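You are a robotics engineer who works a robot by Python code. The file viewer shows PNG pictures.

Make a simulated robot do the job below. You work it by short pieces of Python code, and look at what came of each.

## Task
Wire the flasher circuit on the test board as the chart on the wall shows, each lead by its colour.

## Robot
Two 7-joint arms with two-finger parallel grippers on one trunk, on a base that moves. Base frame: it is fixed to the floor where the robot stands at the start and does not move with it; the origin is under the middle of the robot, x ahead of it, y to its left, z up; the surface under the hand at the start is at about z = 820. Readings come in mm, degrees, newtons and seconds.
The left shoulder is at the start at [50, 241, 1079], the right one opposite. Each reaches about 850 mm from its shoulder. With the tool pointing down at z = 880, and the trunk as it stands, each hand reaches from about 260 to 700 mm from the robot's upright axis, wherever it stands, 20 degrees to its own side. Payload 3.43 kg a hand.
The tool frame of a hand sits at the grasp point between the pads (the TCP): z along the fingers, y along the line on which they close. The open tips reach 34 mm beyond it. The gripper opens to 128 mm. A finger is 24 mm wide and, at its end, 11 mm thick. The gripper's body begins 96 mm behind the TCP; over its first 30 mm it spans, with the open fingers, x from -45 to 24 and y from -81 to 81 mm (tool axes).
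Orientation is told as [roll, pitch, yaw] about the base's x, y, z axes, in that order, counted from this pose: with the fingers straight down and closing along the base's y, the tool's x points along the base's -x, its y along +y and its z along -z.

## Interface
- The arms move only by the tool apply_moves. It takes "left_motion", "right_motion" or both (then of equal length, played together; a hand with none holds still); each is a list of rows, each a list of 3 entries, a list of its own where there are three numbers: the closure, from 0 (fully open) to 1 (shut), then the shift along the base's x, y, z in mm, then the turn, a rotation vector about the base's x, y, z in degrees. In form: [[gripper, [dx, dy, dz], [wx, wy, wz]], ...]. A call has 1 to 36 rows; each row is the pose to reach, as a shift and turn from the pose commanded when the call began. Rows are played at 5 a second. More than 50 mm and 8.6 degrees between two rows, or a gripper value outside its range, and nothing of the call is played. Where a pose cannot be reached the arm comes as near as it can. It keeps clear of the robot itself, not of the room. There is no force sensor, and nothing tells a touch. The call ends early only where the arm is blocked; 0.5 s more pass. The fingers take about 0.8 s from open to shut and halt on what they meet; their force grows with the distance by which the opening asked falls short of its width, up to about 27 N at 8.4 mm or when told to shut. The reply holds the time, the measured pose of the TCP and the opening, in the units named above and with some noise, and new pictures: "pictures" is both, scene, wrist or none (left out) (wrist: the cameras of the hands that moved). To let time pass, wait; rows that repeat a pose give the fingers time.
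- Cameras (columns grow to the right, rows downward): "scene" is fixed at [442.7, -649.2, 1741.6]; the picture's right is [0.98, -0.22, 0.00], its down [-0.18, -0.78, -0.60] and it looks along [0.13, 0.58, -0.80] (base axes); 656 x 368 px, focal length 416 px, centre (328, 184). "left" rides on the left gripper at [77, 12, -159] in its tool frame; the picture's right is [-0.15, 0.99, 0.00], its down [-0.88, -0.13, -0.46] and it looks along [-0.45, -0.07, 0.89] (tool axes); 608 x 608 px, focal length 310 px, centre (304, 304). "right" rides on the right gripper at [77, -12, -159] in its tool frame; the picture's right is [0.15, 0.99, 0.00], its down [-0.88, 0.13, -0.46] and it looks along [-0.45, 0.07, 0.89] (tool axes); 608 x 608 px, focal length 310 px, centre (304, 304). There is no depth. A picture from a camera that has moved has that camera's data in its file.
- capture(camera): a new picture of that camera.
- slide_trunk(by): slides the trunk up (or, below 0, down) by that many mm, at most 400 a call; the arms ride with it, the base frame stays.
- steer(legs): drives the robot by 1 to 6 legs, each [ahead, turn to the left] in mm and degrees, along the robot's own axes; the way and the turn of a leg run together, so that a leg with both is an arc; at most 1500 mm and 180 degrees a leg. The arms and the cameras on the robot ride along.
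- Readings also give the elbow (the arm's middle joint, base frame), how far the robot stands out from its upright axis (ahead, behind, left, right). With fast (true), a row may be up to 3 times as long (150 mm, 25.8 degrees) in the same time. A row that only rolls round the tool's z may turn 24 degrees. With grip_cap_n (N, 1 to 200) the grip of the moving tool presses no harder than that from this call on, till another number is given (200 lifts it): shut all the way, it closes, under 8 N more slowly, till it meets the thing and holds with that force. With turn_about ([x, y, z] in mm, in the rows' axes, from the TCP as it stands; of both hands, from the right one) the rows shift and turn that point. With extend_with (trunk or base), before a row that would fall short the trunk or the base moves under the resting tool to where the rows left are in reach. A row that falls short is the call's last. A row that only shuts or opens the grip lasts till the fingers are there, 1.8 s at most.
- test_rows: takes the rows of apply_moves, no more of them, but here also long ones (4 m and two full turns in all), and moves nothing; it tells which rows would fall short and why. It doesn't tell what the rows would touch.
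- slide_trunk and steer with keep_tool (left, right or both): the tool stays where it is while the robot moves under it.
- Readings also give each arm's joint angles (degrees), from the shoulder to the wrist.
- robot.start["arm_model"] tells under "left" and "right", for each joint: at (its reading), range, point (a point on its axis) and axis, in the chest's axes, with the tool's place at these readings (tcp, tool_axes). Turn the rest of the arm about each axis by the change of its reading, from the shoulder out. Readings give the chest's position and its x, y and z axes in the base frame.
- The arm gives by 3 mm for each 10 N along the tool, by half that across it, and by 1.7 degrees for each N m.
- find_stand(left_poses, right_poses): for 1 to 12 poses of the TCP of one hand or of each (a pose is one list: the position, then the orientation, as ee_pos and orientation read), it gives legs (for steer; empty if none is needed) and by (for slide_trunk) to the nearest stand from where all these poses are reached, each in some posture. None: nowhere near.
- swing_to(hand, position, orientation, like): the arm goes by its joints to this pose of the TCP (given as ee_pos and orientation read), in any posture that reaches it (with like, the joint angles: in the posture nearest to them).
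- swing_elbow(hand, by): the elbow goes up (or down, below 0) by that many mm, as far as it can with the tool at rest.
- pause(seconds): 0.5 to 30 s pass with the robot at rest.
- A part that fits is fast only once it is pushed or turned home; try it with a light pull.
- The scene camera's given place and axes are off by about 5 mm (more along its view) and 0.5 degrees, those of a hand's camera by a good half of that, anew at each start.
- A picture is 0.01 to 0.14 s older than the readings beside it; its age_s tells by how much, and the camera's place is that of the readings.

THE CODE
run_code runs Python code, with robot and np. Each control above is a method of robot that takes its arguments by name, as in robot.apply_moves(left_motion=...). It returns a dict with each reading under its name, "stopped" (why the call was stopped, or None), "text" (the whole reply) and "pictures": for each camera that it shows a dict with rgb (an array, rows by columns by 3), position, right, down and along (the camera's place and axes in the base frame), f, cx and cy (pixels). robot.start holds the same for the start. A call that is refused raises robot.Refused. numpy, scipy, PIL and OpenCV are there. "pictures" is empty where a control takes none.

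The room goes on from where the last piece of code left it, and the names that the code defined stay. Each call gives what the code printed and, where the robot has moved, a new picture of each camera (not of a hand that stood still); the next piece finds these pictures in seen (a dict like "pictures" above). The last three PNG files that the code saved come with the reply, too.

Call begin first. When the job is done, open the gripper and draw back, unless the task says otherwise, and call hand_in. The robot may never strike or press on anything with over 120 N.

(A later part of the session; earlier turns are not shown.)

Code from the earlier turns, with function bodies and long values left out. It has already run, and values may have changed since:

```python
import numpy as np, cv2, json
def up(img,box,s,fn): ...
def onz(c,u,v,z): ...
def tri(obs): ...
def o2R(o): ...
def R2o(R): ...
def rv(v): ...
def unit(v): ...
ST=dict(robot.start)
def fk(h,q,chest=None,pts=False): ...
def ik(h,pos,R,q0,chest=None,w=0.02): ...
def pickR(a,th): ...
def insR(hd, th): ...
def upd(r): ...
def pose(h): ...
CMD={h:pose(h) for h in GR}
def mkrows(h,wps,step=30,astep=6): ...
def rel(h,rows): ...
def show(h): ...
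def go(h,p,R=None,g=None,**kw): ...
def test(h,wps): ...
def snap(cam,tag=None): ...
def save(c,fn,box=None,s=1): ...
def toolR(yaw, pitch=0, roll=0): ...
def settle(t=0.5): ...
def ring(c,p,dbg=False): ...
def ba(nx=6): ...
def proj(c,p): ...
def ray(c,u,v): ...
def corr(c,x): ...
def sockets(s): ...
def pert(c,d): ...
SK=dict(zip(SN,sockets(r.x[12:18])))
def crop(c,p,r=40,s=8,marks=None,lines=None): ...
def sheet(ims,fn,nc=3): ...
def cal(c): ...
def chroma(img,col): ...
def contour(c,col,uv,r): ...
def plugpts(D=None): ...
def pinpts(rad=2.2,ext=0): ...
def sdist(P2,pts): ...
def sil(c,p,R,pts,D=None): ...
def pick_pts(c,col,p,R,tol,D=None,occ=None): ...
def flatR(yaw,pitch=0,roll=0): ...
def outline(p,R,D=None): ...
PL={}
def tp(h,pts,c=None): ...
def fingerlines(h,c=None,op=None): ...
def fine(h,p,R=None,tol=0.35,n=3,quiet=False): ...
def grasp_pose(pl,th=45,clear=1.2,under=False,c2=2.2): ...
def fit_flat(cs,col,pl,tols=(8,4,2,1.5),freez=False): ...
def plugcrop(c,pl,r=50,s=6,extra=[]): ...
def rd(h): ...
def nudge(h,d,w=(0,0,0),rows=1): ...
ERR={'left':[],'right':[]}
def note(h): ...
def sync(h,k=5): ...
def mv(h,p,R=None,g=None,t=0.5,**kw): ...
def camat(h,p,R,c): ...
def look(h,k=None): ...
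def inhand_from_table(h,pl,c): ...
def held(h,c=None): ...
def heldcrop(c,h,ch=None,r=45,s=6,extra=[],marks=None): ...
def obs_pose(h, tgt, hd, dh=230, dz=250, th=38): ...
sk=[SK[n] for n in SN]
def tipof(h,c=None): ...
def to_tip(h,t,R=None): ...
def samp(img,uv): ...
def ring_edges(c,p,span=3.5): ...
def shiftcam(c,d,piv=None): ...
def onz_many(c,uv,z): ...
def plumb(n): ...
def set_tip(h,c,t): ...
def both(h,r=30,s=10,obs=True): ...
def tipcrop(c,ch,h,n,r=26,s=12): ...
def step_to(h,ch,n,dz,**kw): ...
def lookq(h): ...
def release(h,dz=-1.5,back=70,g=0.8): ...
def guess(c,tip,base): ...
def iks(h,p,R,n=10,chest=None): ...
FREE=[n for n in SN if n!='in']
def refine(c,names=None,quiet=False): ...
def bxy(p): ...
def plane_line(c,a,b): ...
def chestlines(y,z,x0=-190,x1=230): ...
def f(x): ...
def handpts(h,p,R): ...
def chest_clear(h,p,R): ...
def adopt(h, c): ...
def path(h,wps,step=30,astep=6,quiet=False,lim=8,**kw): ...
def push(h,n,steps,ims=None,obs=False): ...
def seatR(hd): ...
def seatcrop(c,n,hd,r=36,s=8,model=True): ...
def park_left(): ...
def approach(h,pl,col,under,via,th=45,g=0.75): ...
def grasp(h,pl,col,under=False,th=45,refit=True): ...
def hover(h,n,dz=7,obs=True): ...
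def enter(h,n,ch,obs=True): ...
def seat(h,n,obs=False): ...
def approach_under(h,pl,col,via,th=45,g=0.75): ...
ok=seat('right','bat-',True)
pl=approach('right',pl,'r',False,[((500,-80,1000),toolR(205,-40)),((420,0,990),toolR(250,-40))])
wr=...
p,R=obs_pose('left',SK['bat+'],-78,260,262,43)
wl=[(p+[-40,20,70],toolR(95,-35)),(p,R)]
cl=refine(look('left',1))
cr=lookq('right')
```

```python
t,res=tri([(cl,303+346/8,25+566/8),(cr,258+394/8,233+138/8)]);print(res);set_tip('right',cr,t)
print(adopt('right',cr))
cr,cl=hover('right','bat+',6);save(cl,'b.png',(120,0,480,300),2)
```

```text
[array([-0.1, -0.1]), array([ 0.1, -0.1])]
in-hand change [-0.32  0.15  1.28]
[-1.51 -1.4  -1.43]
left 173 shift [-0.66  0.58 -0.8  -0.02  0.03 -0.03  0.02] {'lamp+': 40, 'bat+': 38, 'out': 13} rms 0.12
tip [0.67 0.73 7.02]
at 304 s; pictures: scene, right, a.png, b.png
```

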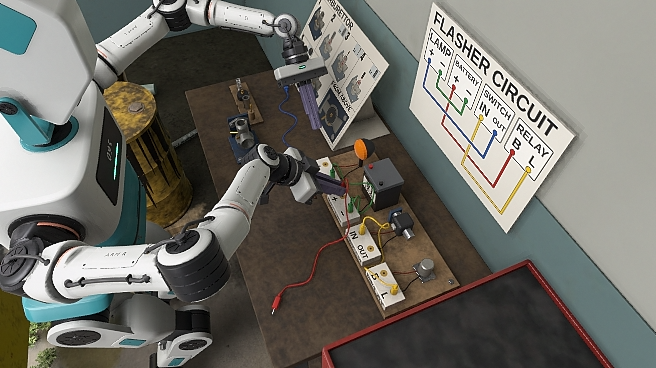

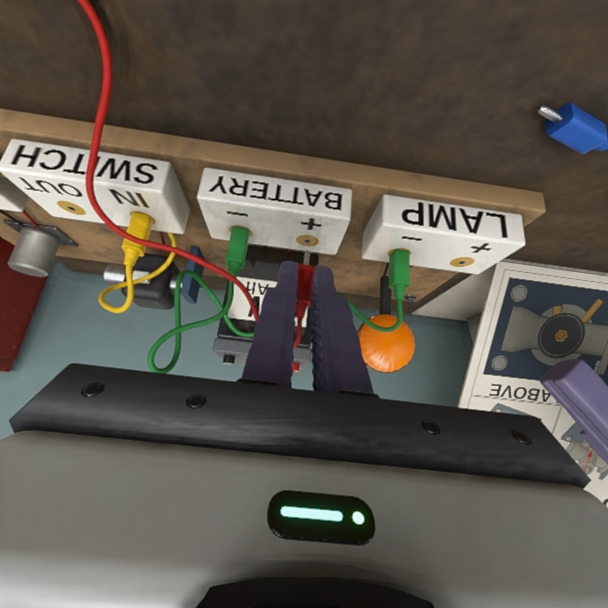

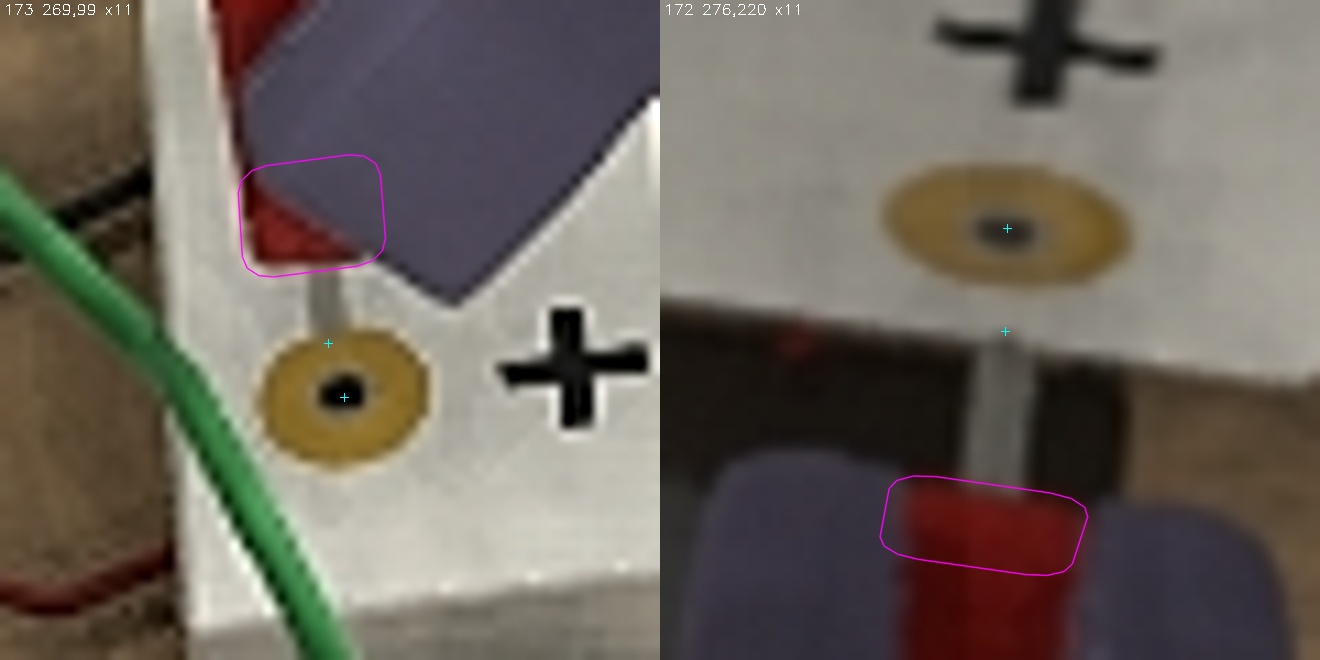

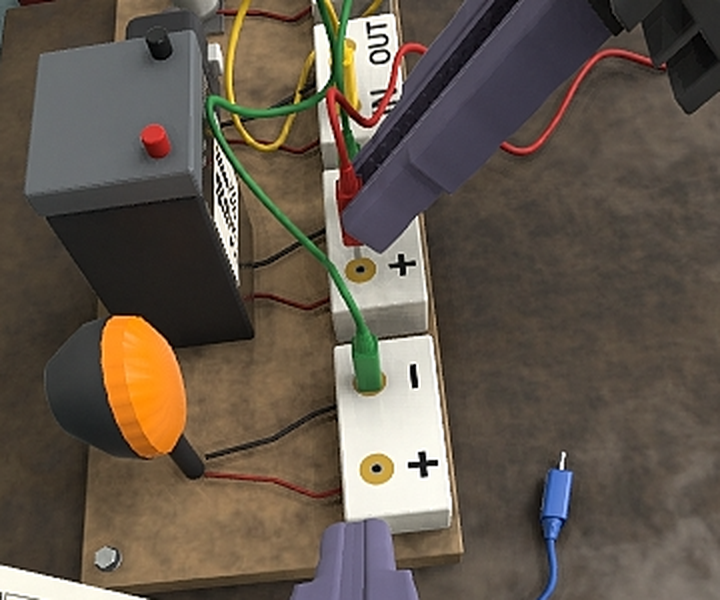

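```python
t,res=tri([(cl,269+331/11,99+338/11),(cr,276+345/11,220+334/11)]);print(res);set_tip('right',cr,t)
cr=enter('right','bat+',cr)
```

```text
[array([0. , 0.1]), array([-0.1,  0.1])]
in-hand change [-0.08 -0.06 -0.52]
move [-0.37 -0.62 -5.44]
right at [605.19 -60.16 908.61] err [ 1.71  1.56  1.69  0.32  0.25 -0.25] open 10.5 chest z 1083.9
tip [ 0.08 -0.57  1.59]
right at [605.12 -59.71 907.61] err [ 2.08  1.91  1.69  0.32  0.25 -0.25] open 10.5 chest z 1083.9
right at [605.12 -59.71 903.01] err [ 2.08  1.61  2.09  0.16 -0.08 -0.46] open 10.5 chest z 1083.9
tip [ 0.1  -0.45 -3.13]
at 308 s; pictures: scene, right, a.png
```

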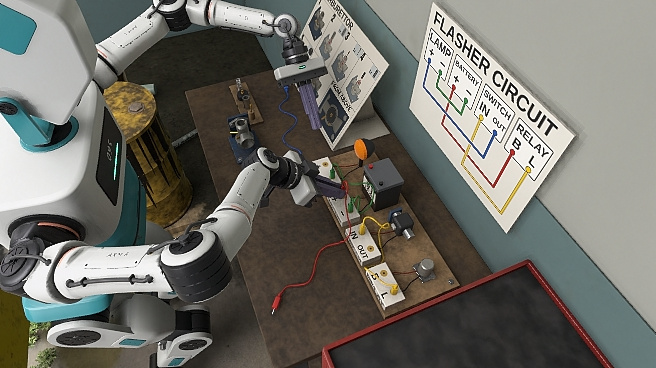

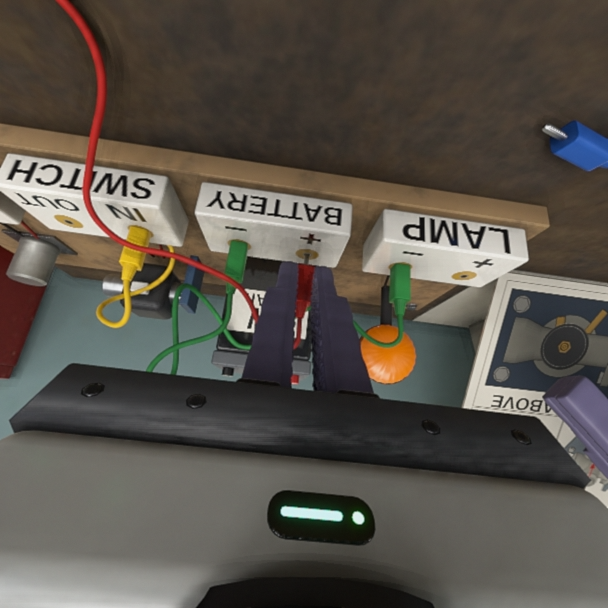

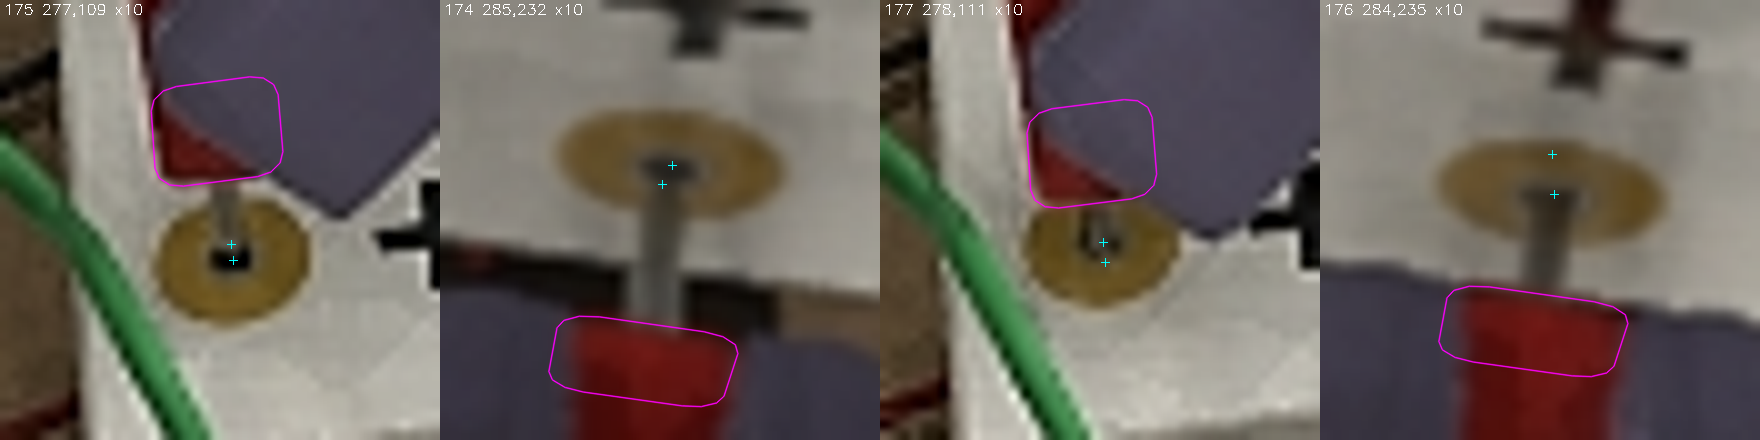

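```python
FREE.remove('bat+');ok=seat('right','bat+');print(ok)
```

```text
cmd tip [-0.74 -0.28 -8.61] seen [ 0.07 -0.24 -6.18] read [ 1.48 -0.39  2.89] open 10.5
cmd tip [ -0.74  -0.28 -12.61] seen [ 0.09 -0.56 -8.01] read [0.28 1.31 6.29] open 10.5
cmd tip [ -0.74  -0.28 -15.61] seen [ 0.1  -0.39 -9.02] read [0.88 0.71 6.49] open 10.5
cmd tip [ -0.74  -0.28 -17.61] seen [ 0.12 -0.47 -9.73] read [1.48 0.81 8.69] open 10.5
cmd tip [ -0.74  -0.28 -19.11] seen [ -0.01  -0.59 -13.2 ] read [1.78 0.71 7.29] open 10.5
cmd tip [ -0.74  -0.28 -20.61] seen [ -0.05  -0.69 -13.91] read [1.38 0.61 6.59] open 10.5
cmd tip [ -0.74  -0.28 -22.11] seen [  0.    -0.66 -13.92] read [1.28 0.61 7.99] open 10.5
bottomed -13.923097557031383 lag 6.697164504241755
cmd tip [ -0.74  -0.28 -13.92] seen [  0.04  -0.48 -13.93] read [1.88 0.41 0.19] open 10.5
cmd tip [ -0.74  -0.28 -19.42] seen [ -0.01  -0.6  -13.96] read [1.48 0.41 5.39] open 10.5
cmd tip [ -0.74  -0.28 -15.42] seen [  0.08  -0.59 -13.91] read [1.78 0.41 1.59] open 10.5
True
at 319 s; pictures: scene, right, a.png
```

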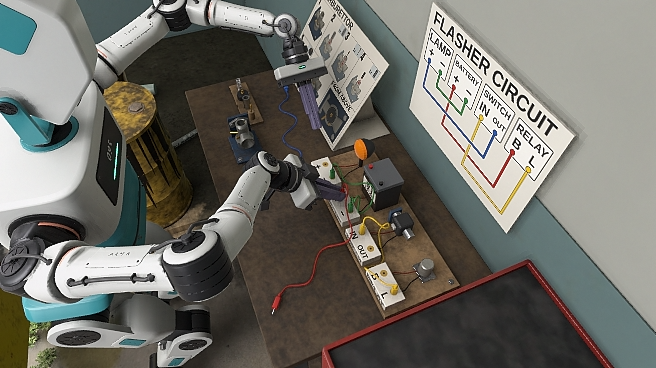

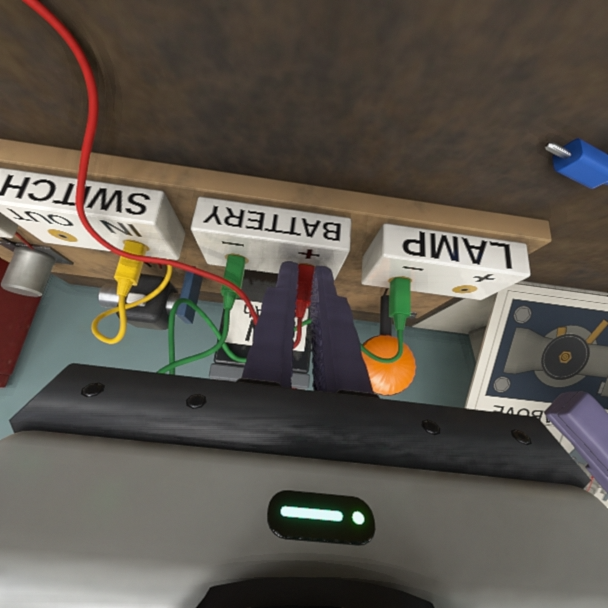

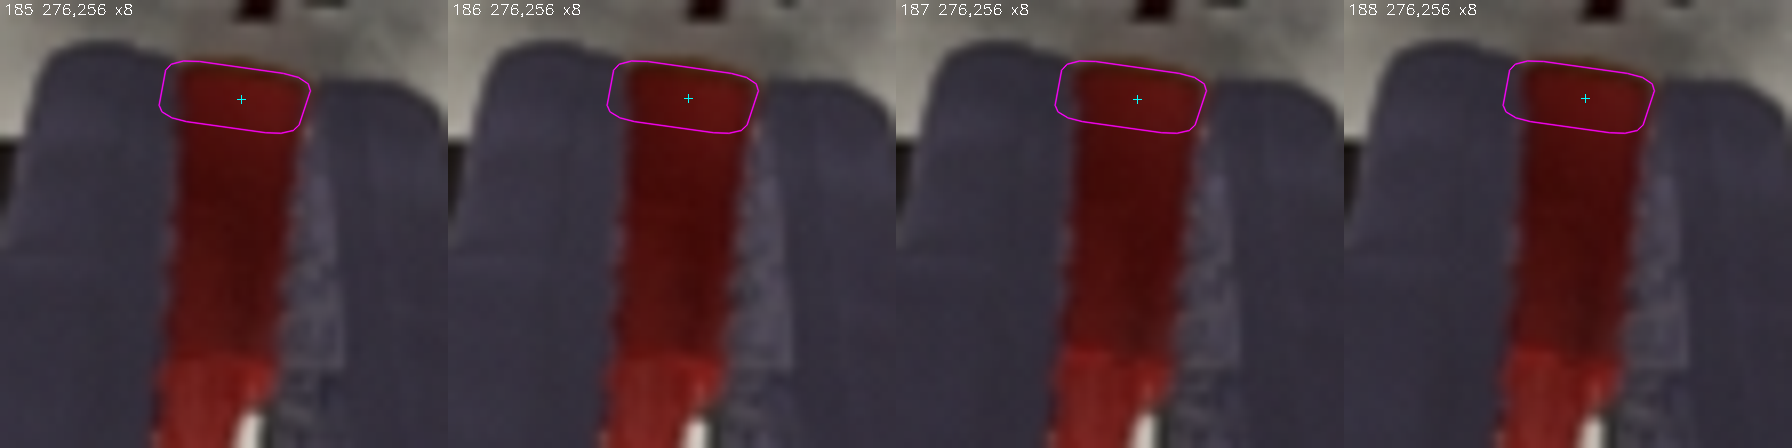

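```python
release('right',dz=0.8,back=70)
cl=refine(look('left',1))
sheet([seatcrop(cl,'bat+',9.5),seatcrop(cl,'bat+',9.5,model=False)],'a.png',2)
wr=[((510,-120,1010),toolR(5,25)),((490,-260,980),toolR(-10,5))]
path('right',wr);settle();ERR['right']=[];note('right')
cr=refine(look('right',1));save(cr,'b.png',(0,0,608,400),2)
```

```text
right at [556.3  -67.88 942.51] err [-0.5   1.08  2.09  0.28  0.05 -0.32] open 25.3 chest z 1083.5
left 189 shift [-0.68  0.68 -0.38  0.03  0.03 -0.04  0.02] {'lamp+': 40, 'out': 11} rms 0.07
right pos [ 491.7 -258.5  979.4] ori [0.1, -5.0, -10.3] err [ 1.7  1.5 -0.6] [ 0.1 -0.  -0.3] open 25.3 q [125.2, 45.7, -114.8, 95.0, -70.1, 86.8, -125.7] elb [240.4, -451.0, 1206.4] chest [0.9, -0.1, 1082.4]
right 190 shift [-0.23  0.18 -0.19  0.02  0.06  0.01 -0.19] {'B': 27} rms 0.12
at 326 s; pictures: scene, right, a.png, b.png
```

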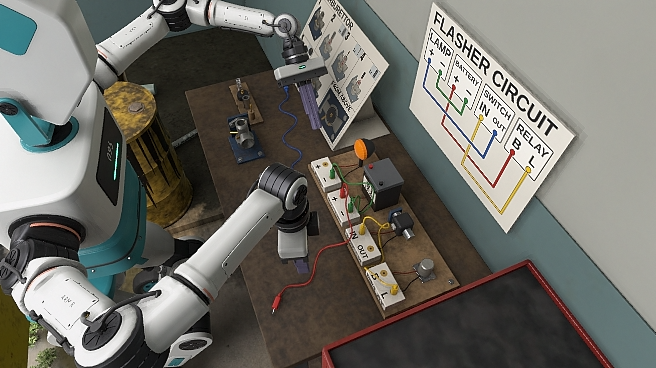

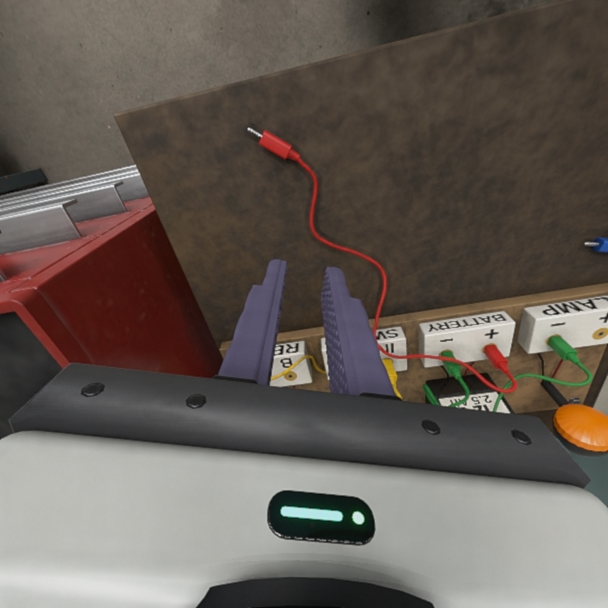

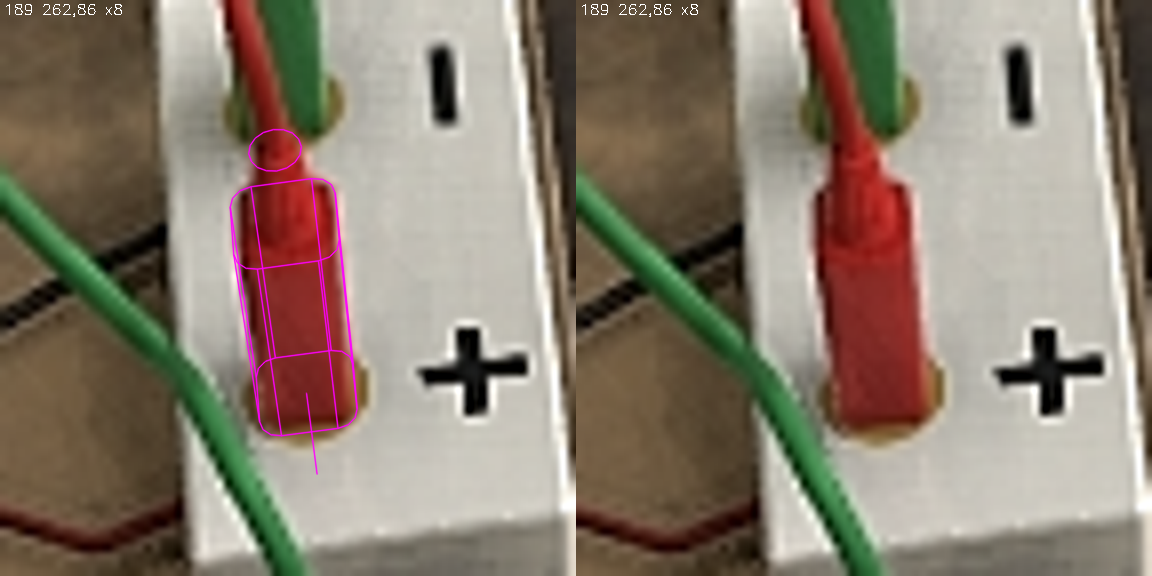

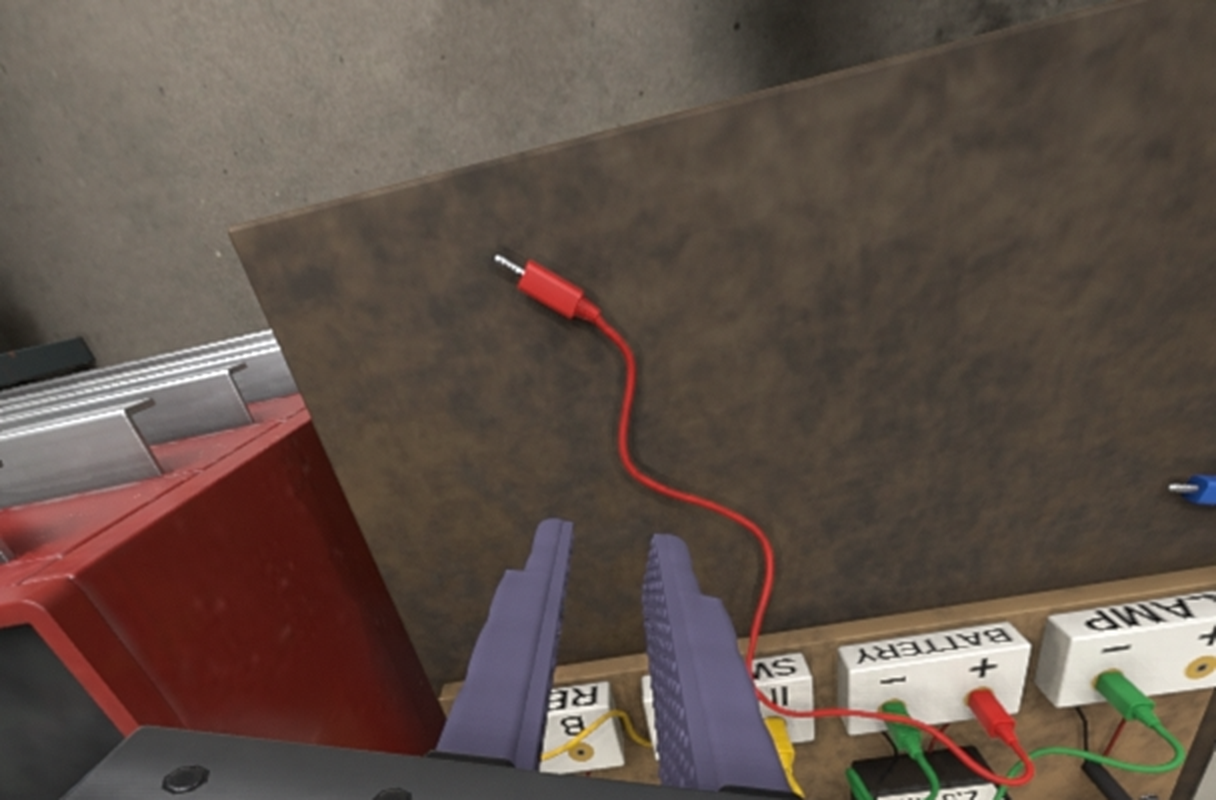

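```python
pl=guess(cr,(247,128.5),(300,158));pl=fit_flat([cr],'r',pl);sheet([plugcrop(cr,pl,40,8)],'a.png',1)
for th in(45,35,25):
  for h,under in(('right',True),('left',False)):
    p,R=grasp_pose(pl,th,under=under);print(th,h,p,iks(h,p,R,5),ik(h,p,R,ST[h+'_joint angles']))
p,R=grasp_pose(pl,45,under=True)
test('right',[((470,-270,985),toolR(-55,30)),(p+[0,0,60],R),(p,R)])
```

```text
len 51.463245279150016
fit [ 415.46 -296.13 -119.5   825.3 ] n [119] rms 0.25
45 right [ 432.56 -265.91  852.63] [array([  98.6 ,   22.98, -114.67,   82.98,  -82.18,  115.  ,   -4.33])] (array([  98.6 ,   22.98, -114.67,   82.98,  -82.18,  115.  ,   -4.33]), np.float64(0.013446532716866367))
45 left [ 432.56 -265.91  852.63] [array([ 79.51, -19.71, -82.97,  36.88, -62.21,  70.26, -71.58]), array([ 69.83, -23.  , -56.8 ,  36.92,  87.6 , -79.94, 110.68])] (array([ 79.51, -19.71, -82.97,  36.88, -62.21,  70.26, -71.58]), np.float64(0.07872121573188727))
35 right [ 430.99 -268.69  854.83] [array([  94.38,   32.25, -102.32,   90.71,  -88.1 ,  114.95,   -3.  ])] (array([  94.38,   32.25, -102.32,   90.71,  -88.1 ,  114.95,   -3.  ]), np.float64(0.011754868116099205))
35 left [ 430.99 -268.69  854.83] [] (array([ 85.47, -23.  , -89.86,  36.83, -62.58,  70.64, -65.51]), np.float64(2.3132704434487845))
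25 right [ 428.98 -272.25  855.99] [array([ 91.7 ,  40.36, -94.52,  97.83, -90.58, 111.39,  -3.33])] (array([ 91.7 ,  40.36, -94.52,  97.83, -90.58, 111.39,  -3.33]), np.float64(0.012446055812280815))
25 left [ 428.98 -272.25  855.99] [] (array([ 87.79, -23.  , -90.01,  43.48, -71.77,  70.78, -55.91]), np.float64(13.850757550426685))
every row is in reach
at 326 s; pictures: scene, a.png
```

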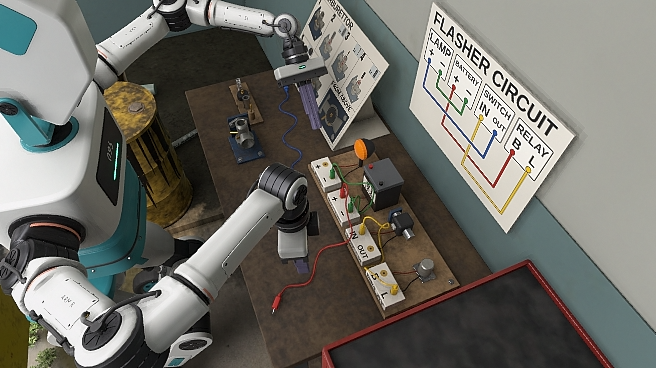

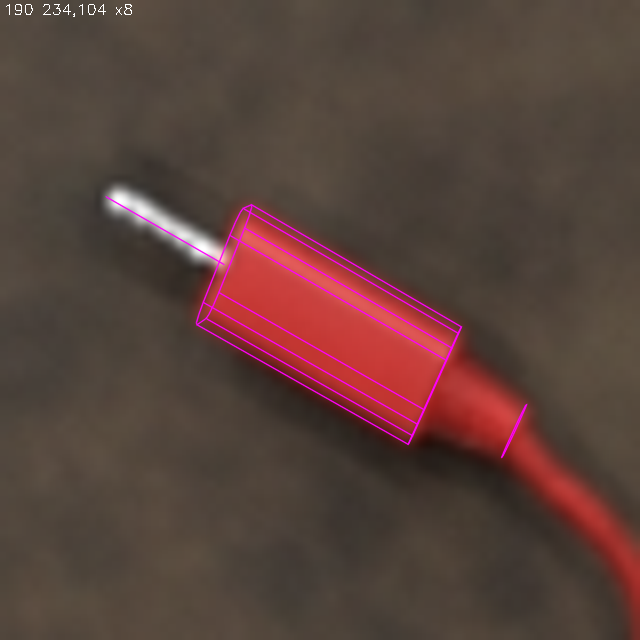

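```python
approach_under('right',pl,'r',[((470,-270,985),toolR(-55,30))])
```

```text
every row is in reach
right pos [ 434.2 -264.1  924.6] ori [0.1, -44.8, -119.4] err [1.44 1.46 1.97] [ 0.1 -0.2  0.2] open 32.6 q [118.3, 16.3, -132.3, 83.7, -64.4, 107.8, -11.1] elb [319.1, -315.9, 1214.2] chest [0.9, -0.2, 1082.5]
right at [ 432.76 -265.56  897.63] err [-0.46  0.26  0.87  0.14 -0.16  0.27] open 32.6 chest z 1082.3
no rings
hand-cmd [0.49 0.81 1.57] [0.49 0.81 1.57]
fit [ 415.43 -296.15 -118.31  825.3 ] n [73] rms 0.40
right at [ 432.76 -265.56  877.63] err [ 1.04  1.96  1.97  0.14 -0.16  0.27] open 32.6 chest z 1082.3
no rings
hand-cmd [0.67 1.19 1.71] [0.67 1.19 1.71]
fit [ 415.08 -295.67 -118.91  825.3 ] n [71] rms 0.24
right at [ 432.76 -265.56  862.63] err [ 0.34  1.06  1.37  0.1  -0.22  0.34] open 32.6 chest z 1082.3
no rings
hand-cmd [0.59 1.16 1.62] [0.59 1.16 1.62]
fit [ 414.66 -295.98 -119.06  825.3 ] n [67] rms 0.37
at 335 s; pictures: scene, right, a.png
```

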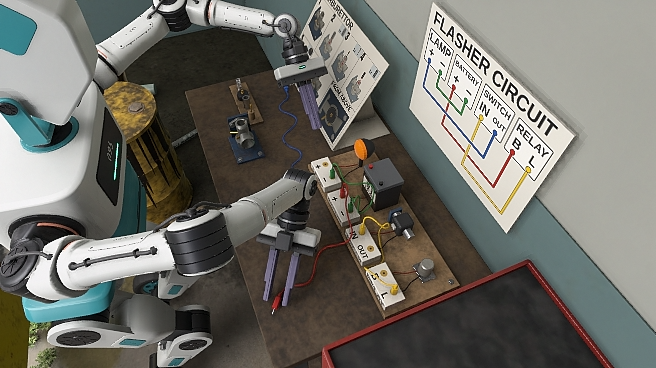

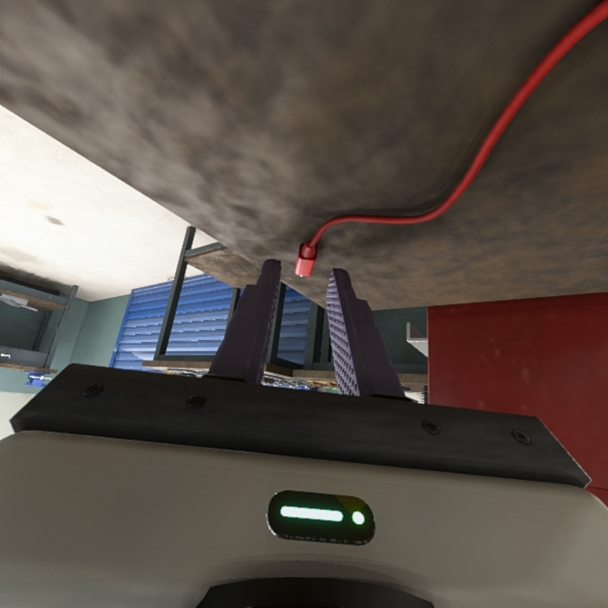

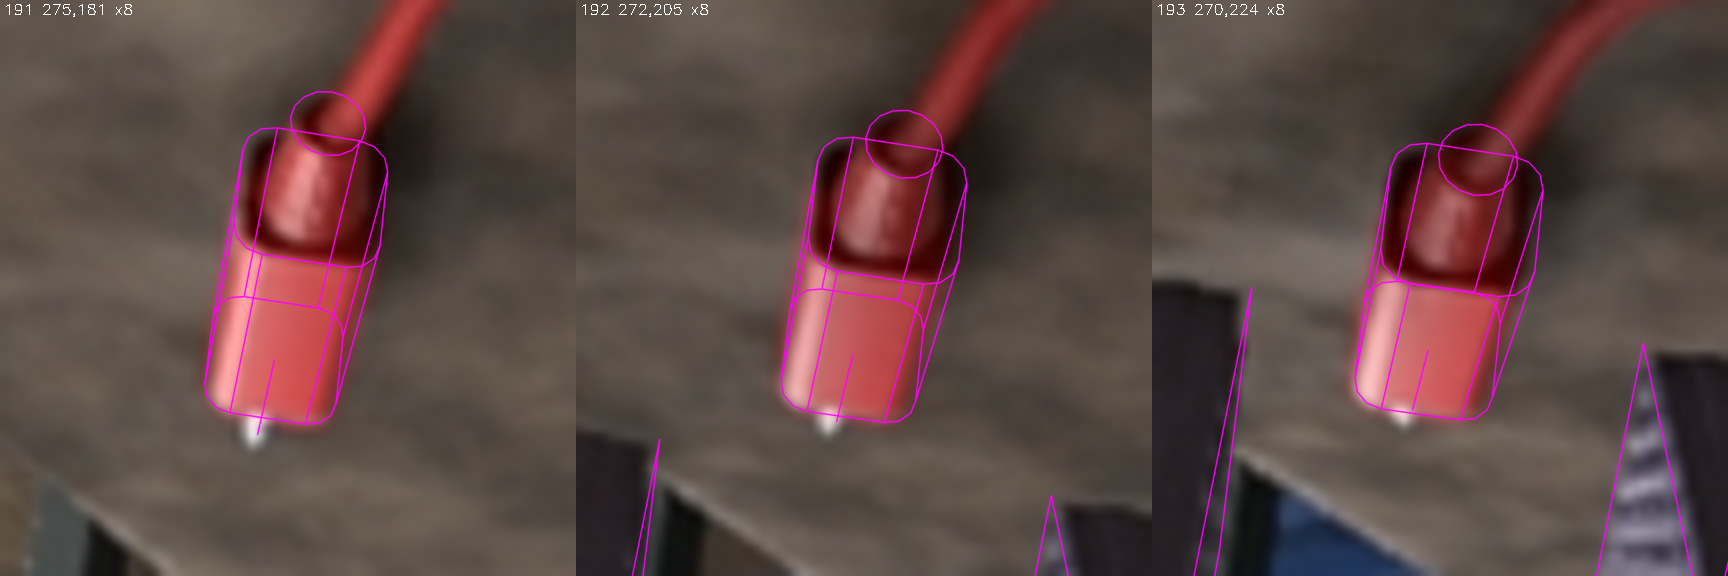

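```python
print(sync('right',4));pl[:2]=(415.0,-296.0);pl[3]=-119.2
grasp('right',pl,'r',under=True,refit=False)
R=toolR(189.5,-45)
wr=[((460,-262,925),toolR(-122,35)),((520,-270,960),toolR(-140,5)),((575,-280,970),toolR(-160,-25)),(to_tip('right',SK['B']+[-35,-6,50],R),R)]
print([round(chest_clear('right',p,R_)) for g,p,R_ in mkrows('right',wr,20,10)])
test('right',wr);path('right',wr,step=15,astep=5);settle();ERR['right']=[];note('right')
p,R=obs_pose('left',SK['B'],-78,360,290,48);print(p)
wl=[(CMD['left'][0]+[0,0,35],None),(p,R)]
test('left',wl);path('left',wl);settle();ERR['left']=[];note('left')
cl=refine(look('left',1));cr=lookq('right')
sheet([heldcrop(cl,'right',cr,r=45,s=8,marks=sk),heldcrop(cr,'right',r=45,s=8,marks=sk)],'a.png',2)
```

```text
[ 0.59  1.16  1.62  0.13 -0.18  0.29]
right at [ 432.14 -265.34  855.63] err [ 1.06 -1.86  0.07  0.14 -0.16 -0.03] open 32.6 chest z 1082.3
right at [ 432.14 -265.34  852.63] err [-0.74  0.54  0.17  0.14 -0.16 -0.03] open 32.6 chest z 1082.3
in hand [-5.48 -0.21 44.16]
right at [ 432.14 -265.34  852.63] err [-0.84  0.84  0.07 -0.42  0.07 -0.16] open 10.6 chest z 1082.3
right at [ 432.14 -265.34  882.63] err [ 0.76  0.24 -0.53 -0.42  0.07 -0.16] open 10.6 chest z 1082.3
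[150, 144, 137, 119, 102, 87, 91, 89, 85, 78, 69, 56, 41, 40]
every row is in reach
right pos [ 610.1 -292.2  959. ] ori [-0.3, 45.1, -170.8] err [-0.09  2.08  1.08] [ 0.2 -0.1 -0.1] open 10.6 q [122.8, 58.2, -124.6, 104.3, -106.0, 43.7, 45.7] elb [205.3, -497.0, 1171.0] chest [0.6, 0.6, 1083.4]
[623.1    7.92 988.16]
every row is in reach
left pos [623.1   9.4 989.7] ori [0.3, 48.2, 102.0] err [-0.    1.48  1.54] [-0.2  0.2 -0.2] open 0.0 q [104.7, 23.0, -105.7, 61.5, -35.9, 54.8, -54.6] elb [333.4, 345.4, 1151.6] chest [0.5, 0.6, 1082.6]
left 197 shift [-0.21  0.59 -0.33  0.07  0.03  0.04  0.03] {'out': 12, 'B': 35} rms 0.17
at 348 s; pictures: scene, right, left, g.png, a.png
```

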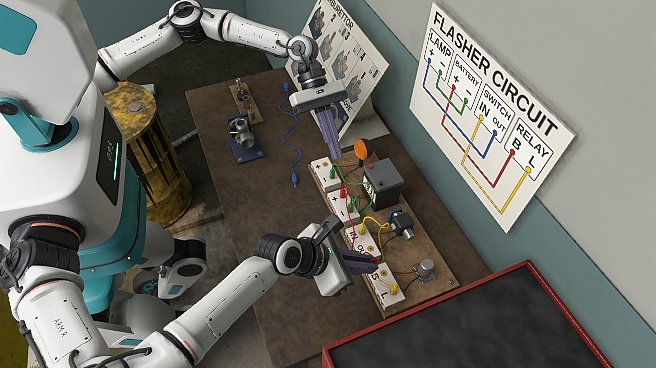

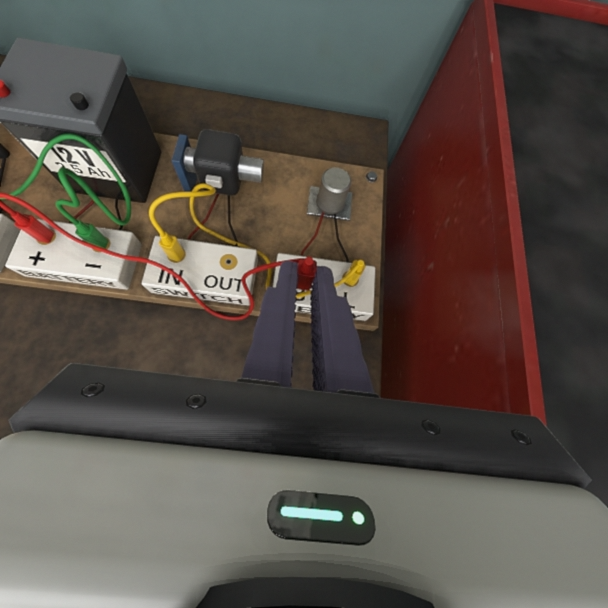

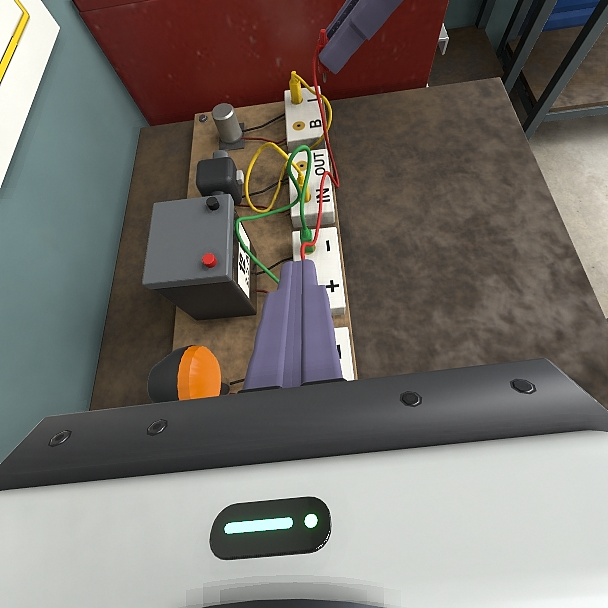

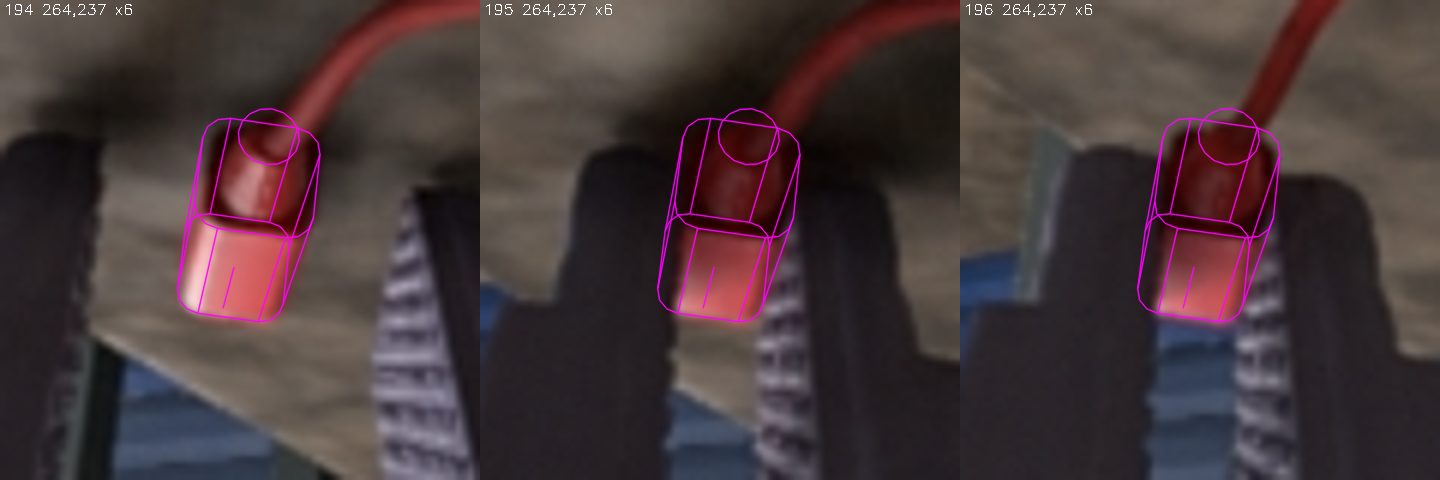

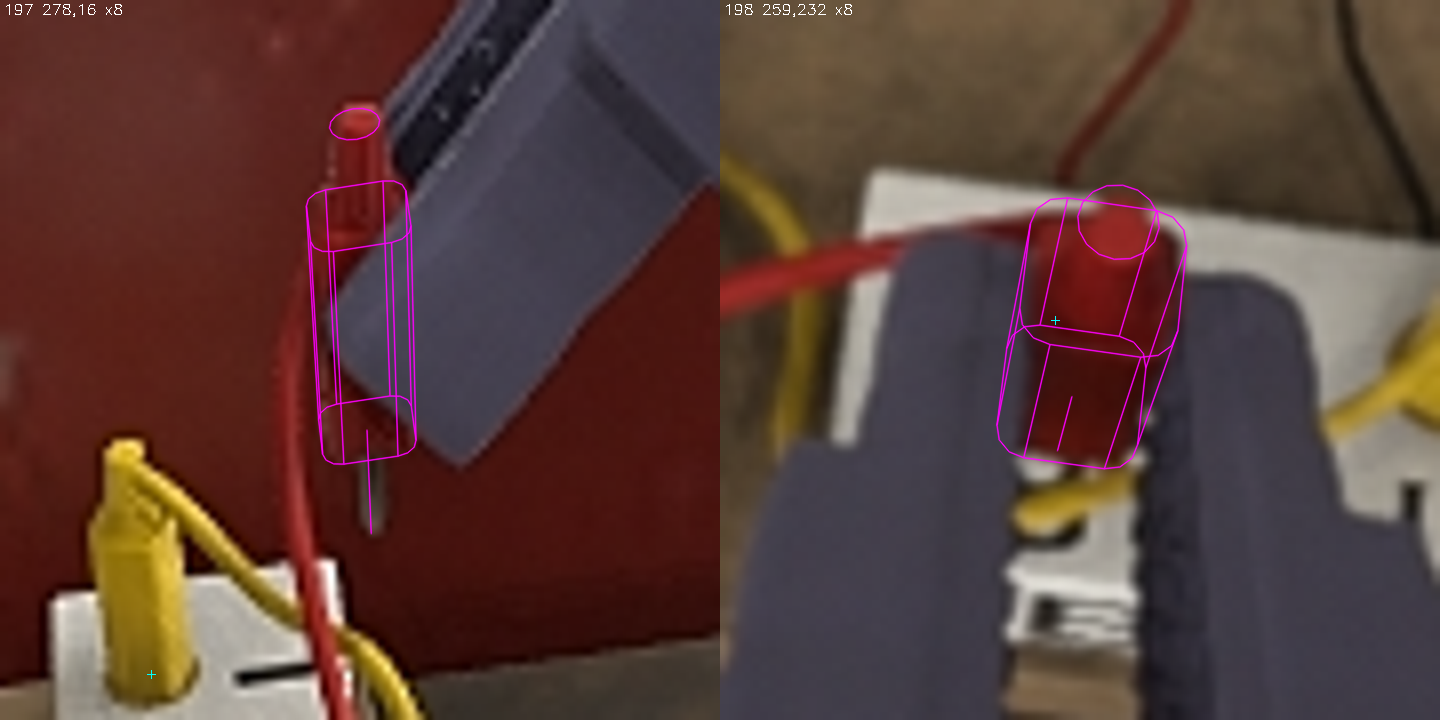

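```python
print(adopt('right',cr))
cr,cl=hover('right','B',8);save(cl,'b.png',(180,0,420,260),4)
```

```text
[0.06 0.58 0.23]
left 200 shift [-0.3   0.7  -0.41  0.05  0.03  0.05  0.02] {'out': 12, 'B': 21} rms 0.21
tip [-0.85 -0.38  7.68]
at 351 s; pictures: scene, right, a.png, b.png
```

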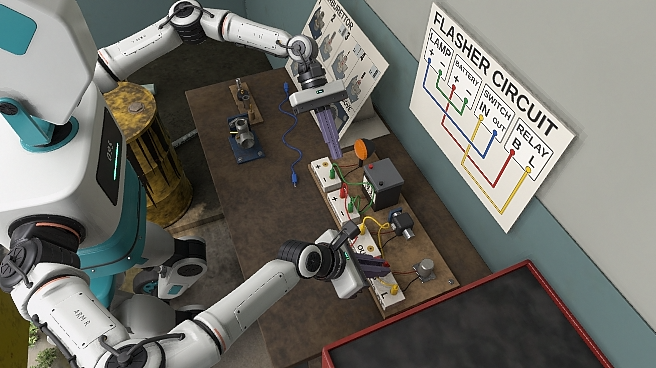

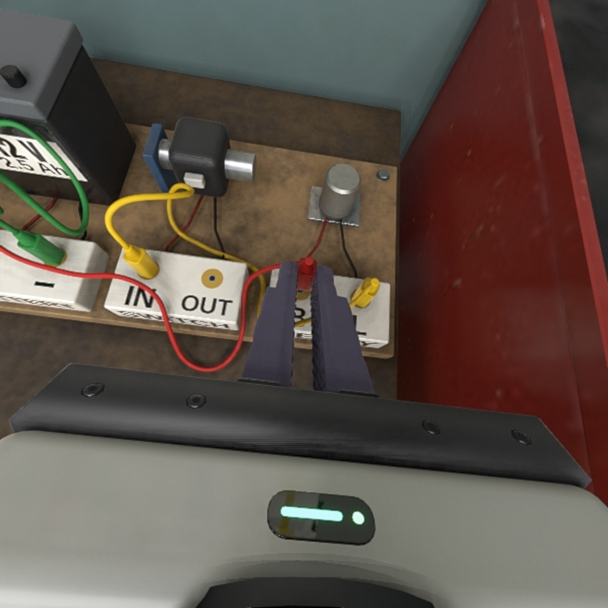

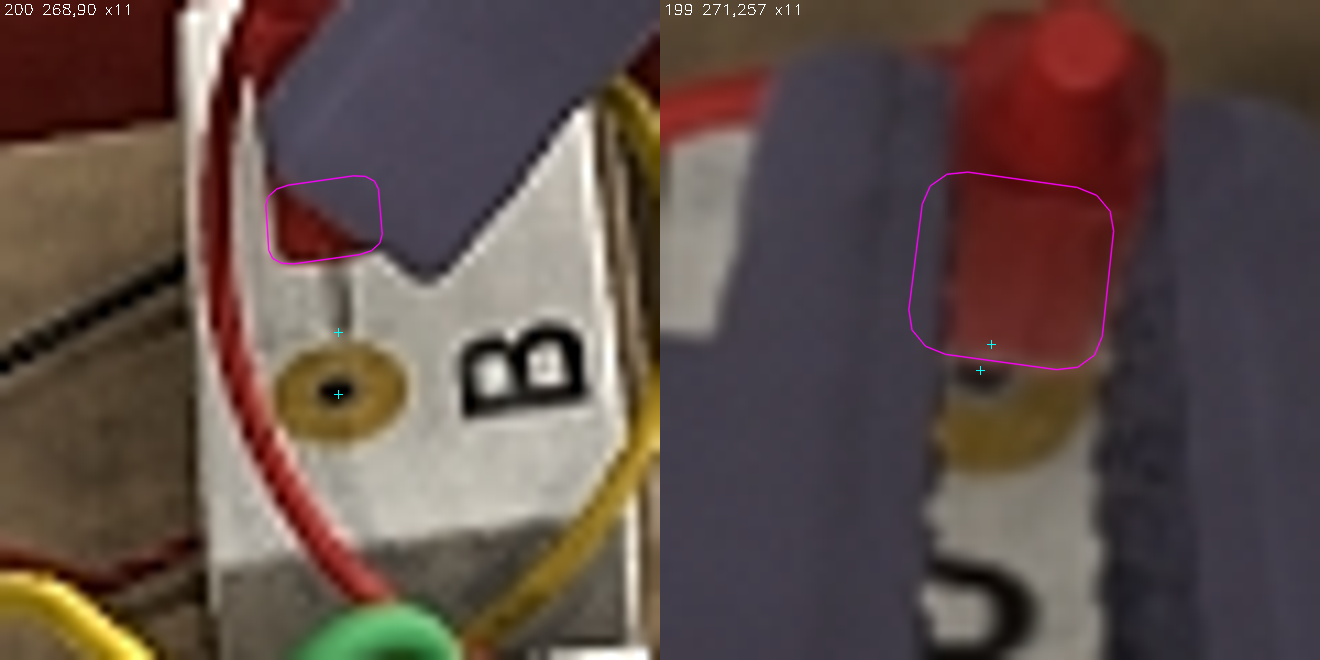

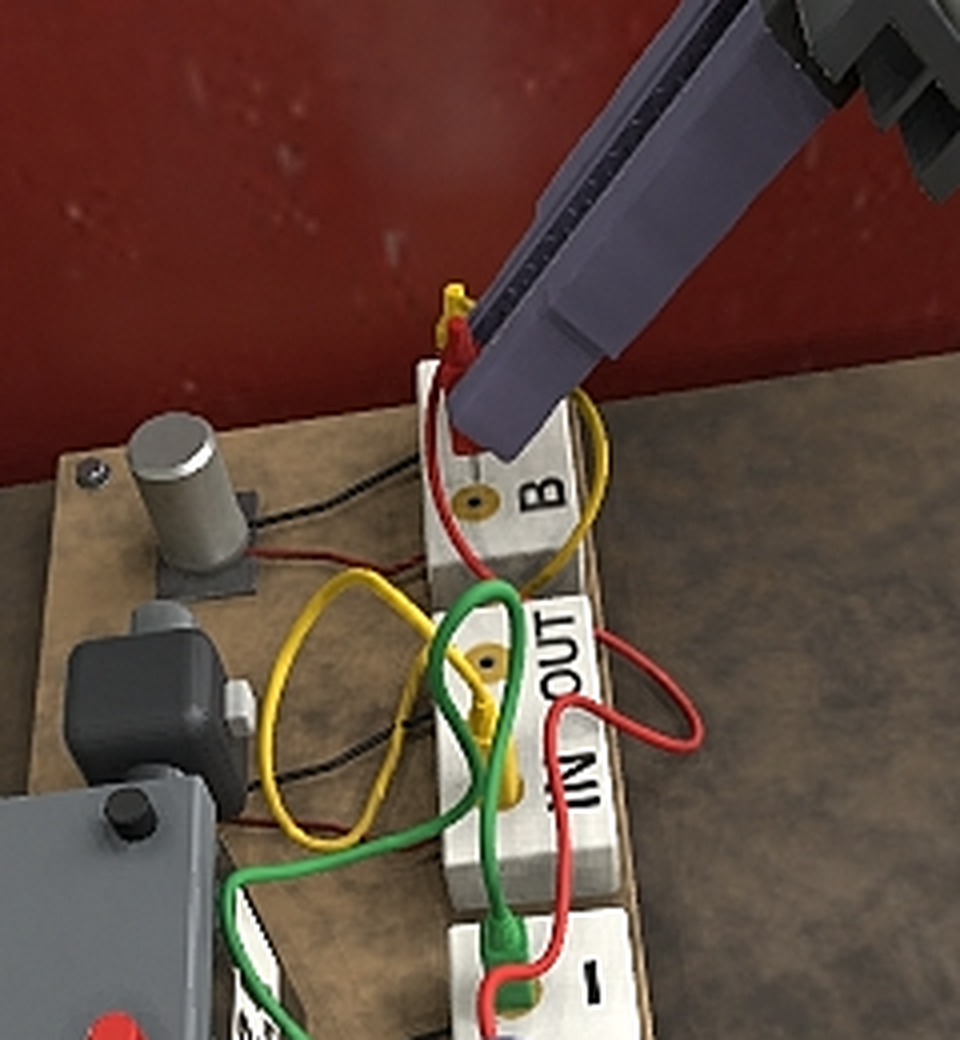

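```python
cr=enter('right','B',cr)
```

```text
move [ 0.85  0.38 -5.68]
right at [ 646.04 -287.9   910.24] err [0.46 0.4  0.16 0.21 0.03 0.11] open 10.6 chest z 1082.6
tip [0.78 0.25 2.31]
right at [ 645.41 -288.1   910.24] err [-1.01  0.    0.16  0.21  0.03  0.11] open 10.6 chest z 1082.6
tip [-0.32 -0.39  2.03]
right at [ 645.67 -287.79  909.24] err [-0.57 -1.11 -0.94  0.21  0.03  0.11] open 10.6 chest z 1082.6
right at [ 645.67 -287.79  904.21] err [ 0.13  0.39  1.59  0.38 -0.14  0.15] open 10.5 chest z 1082.6
no rings
tip [ 0.48  0.65 -3.6 ]
at 356 s; pictures: scene, right, a.png
```

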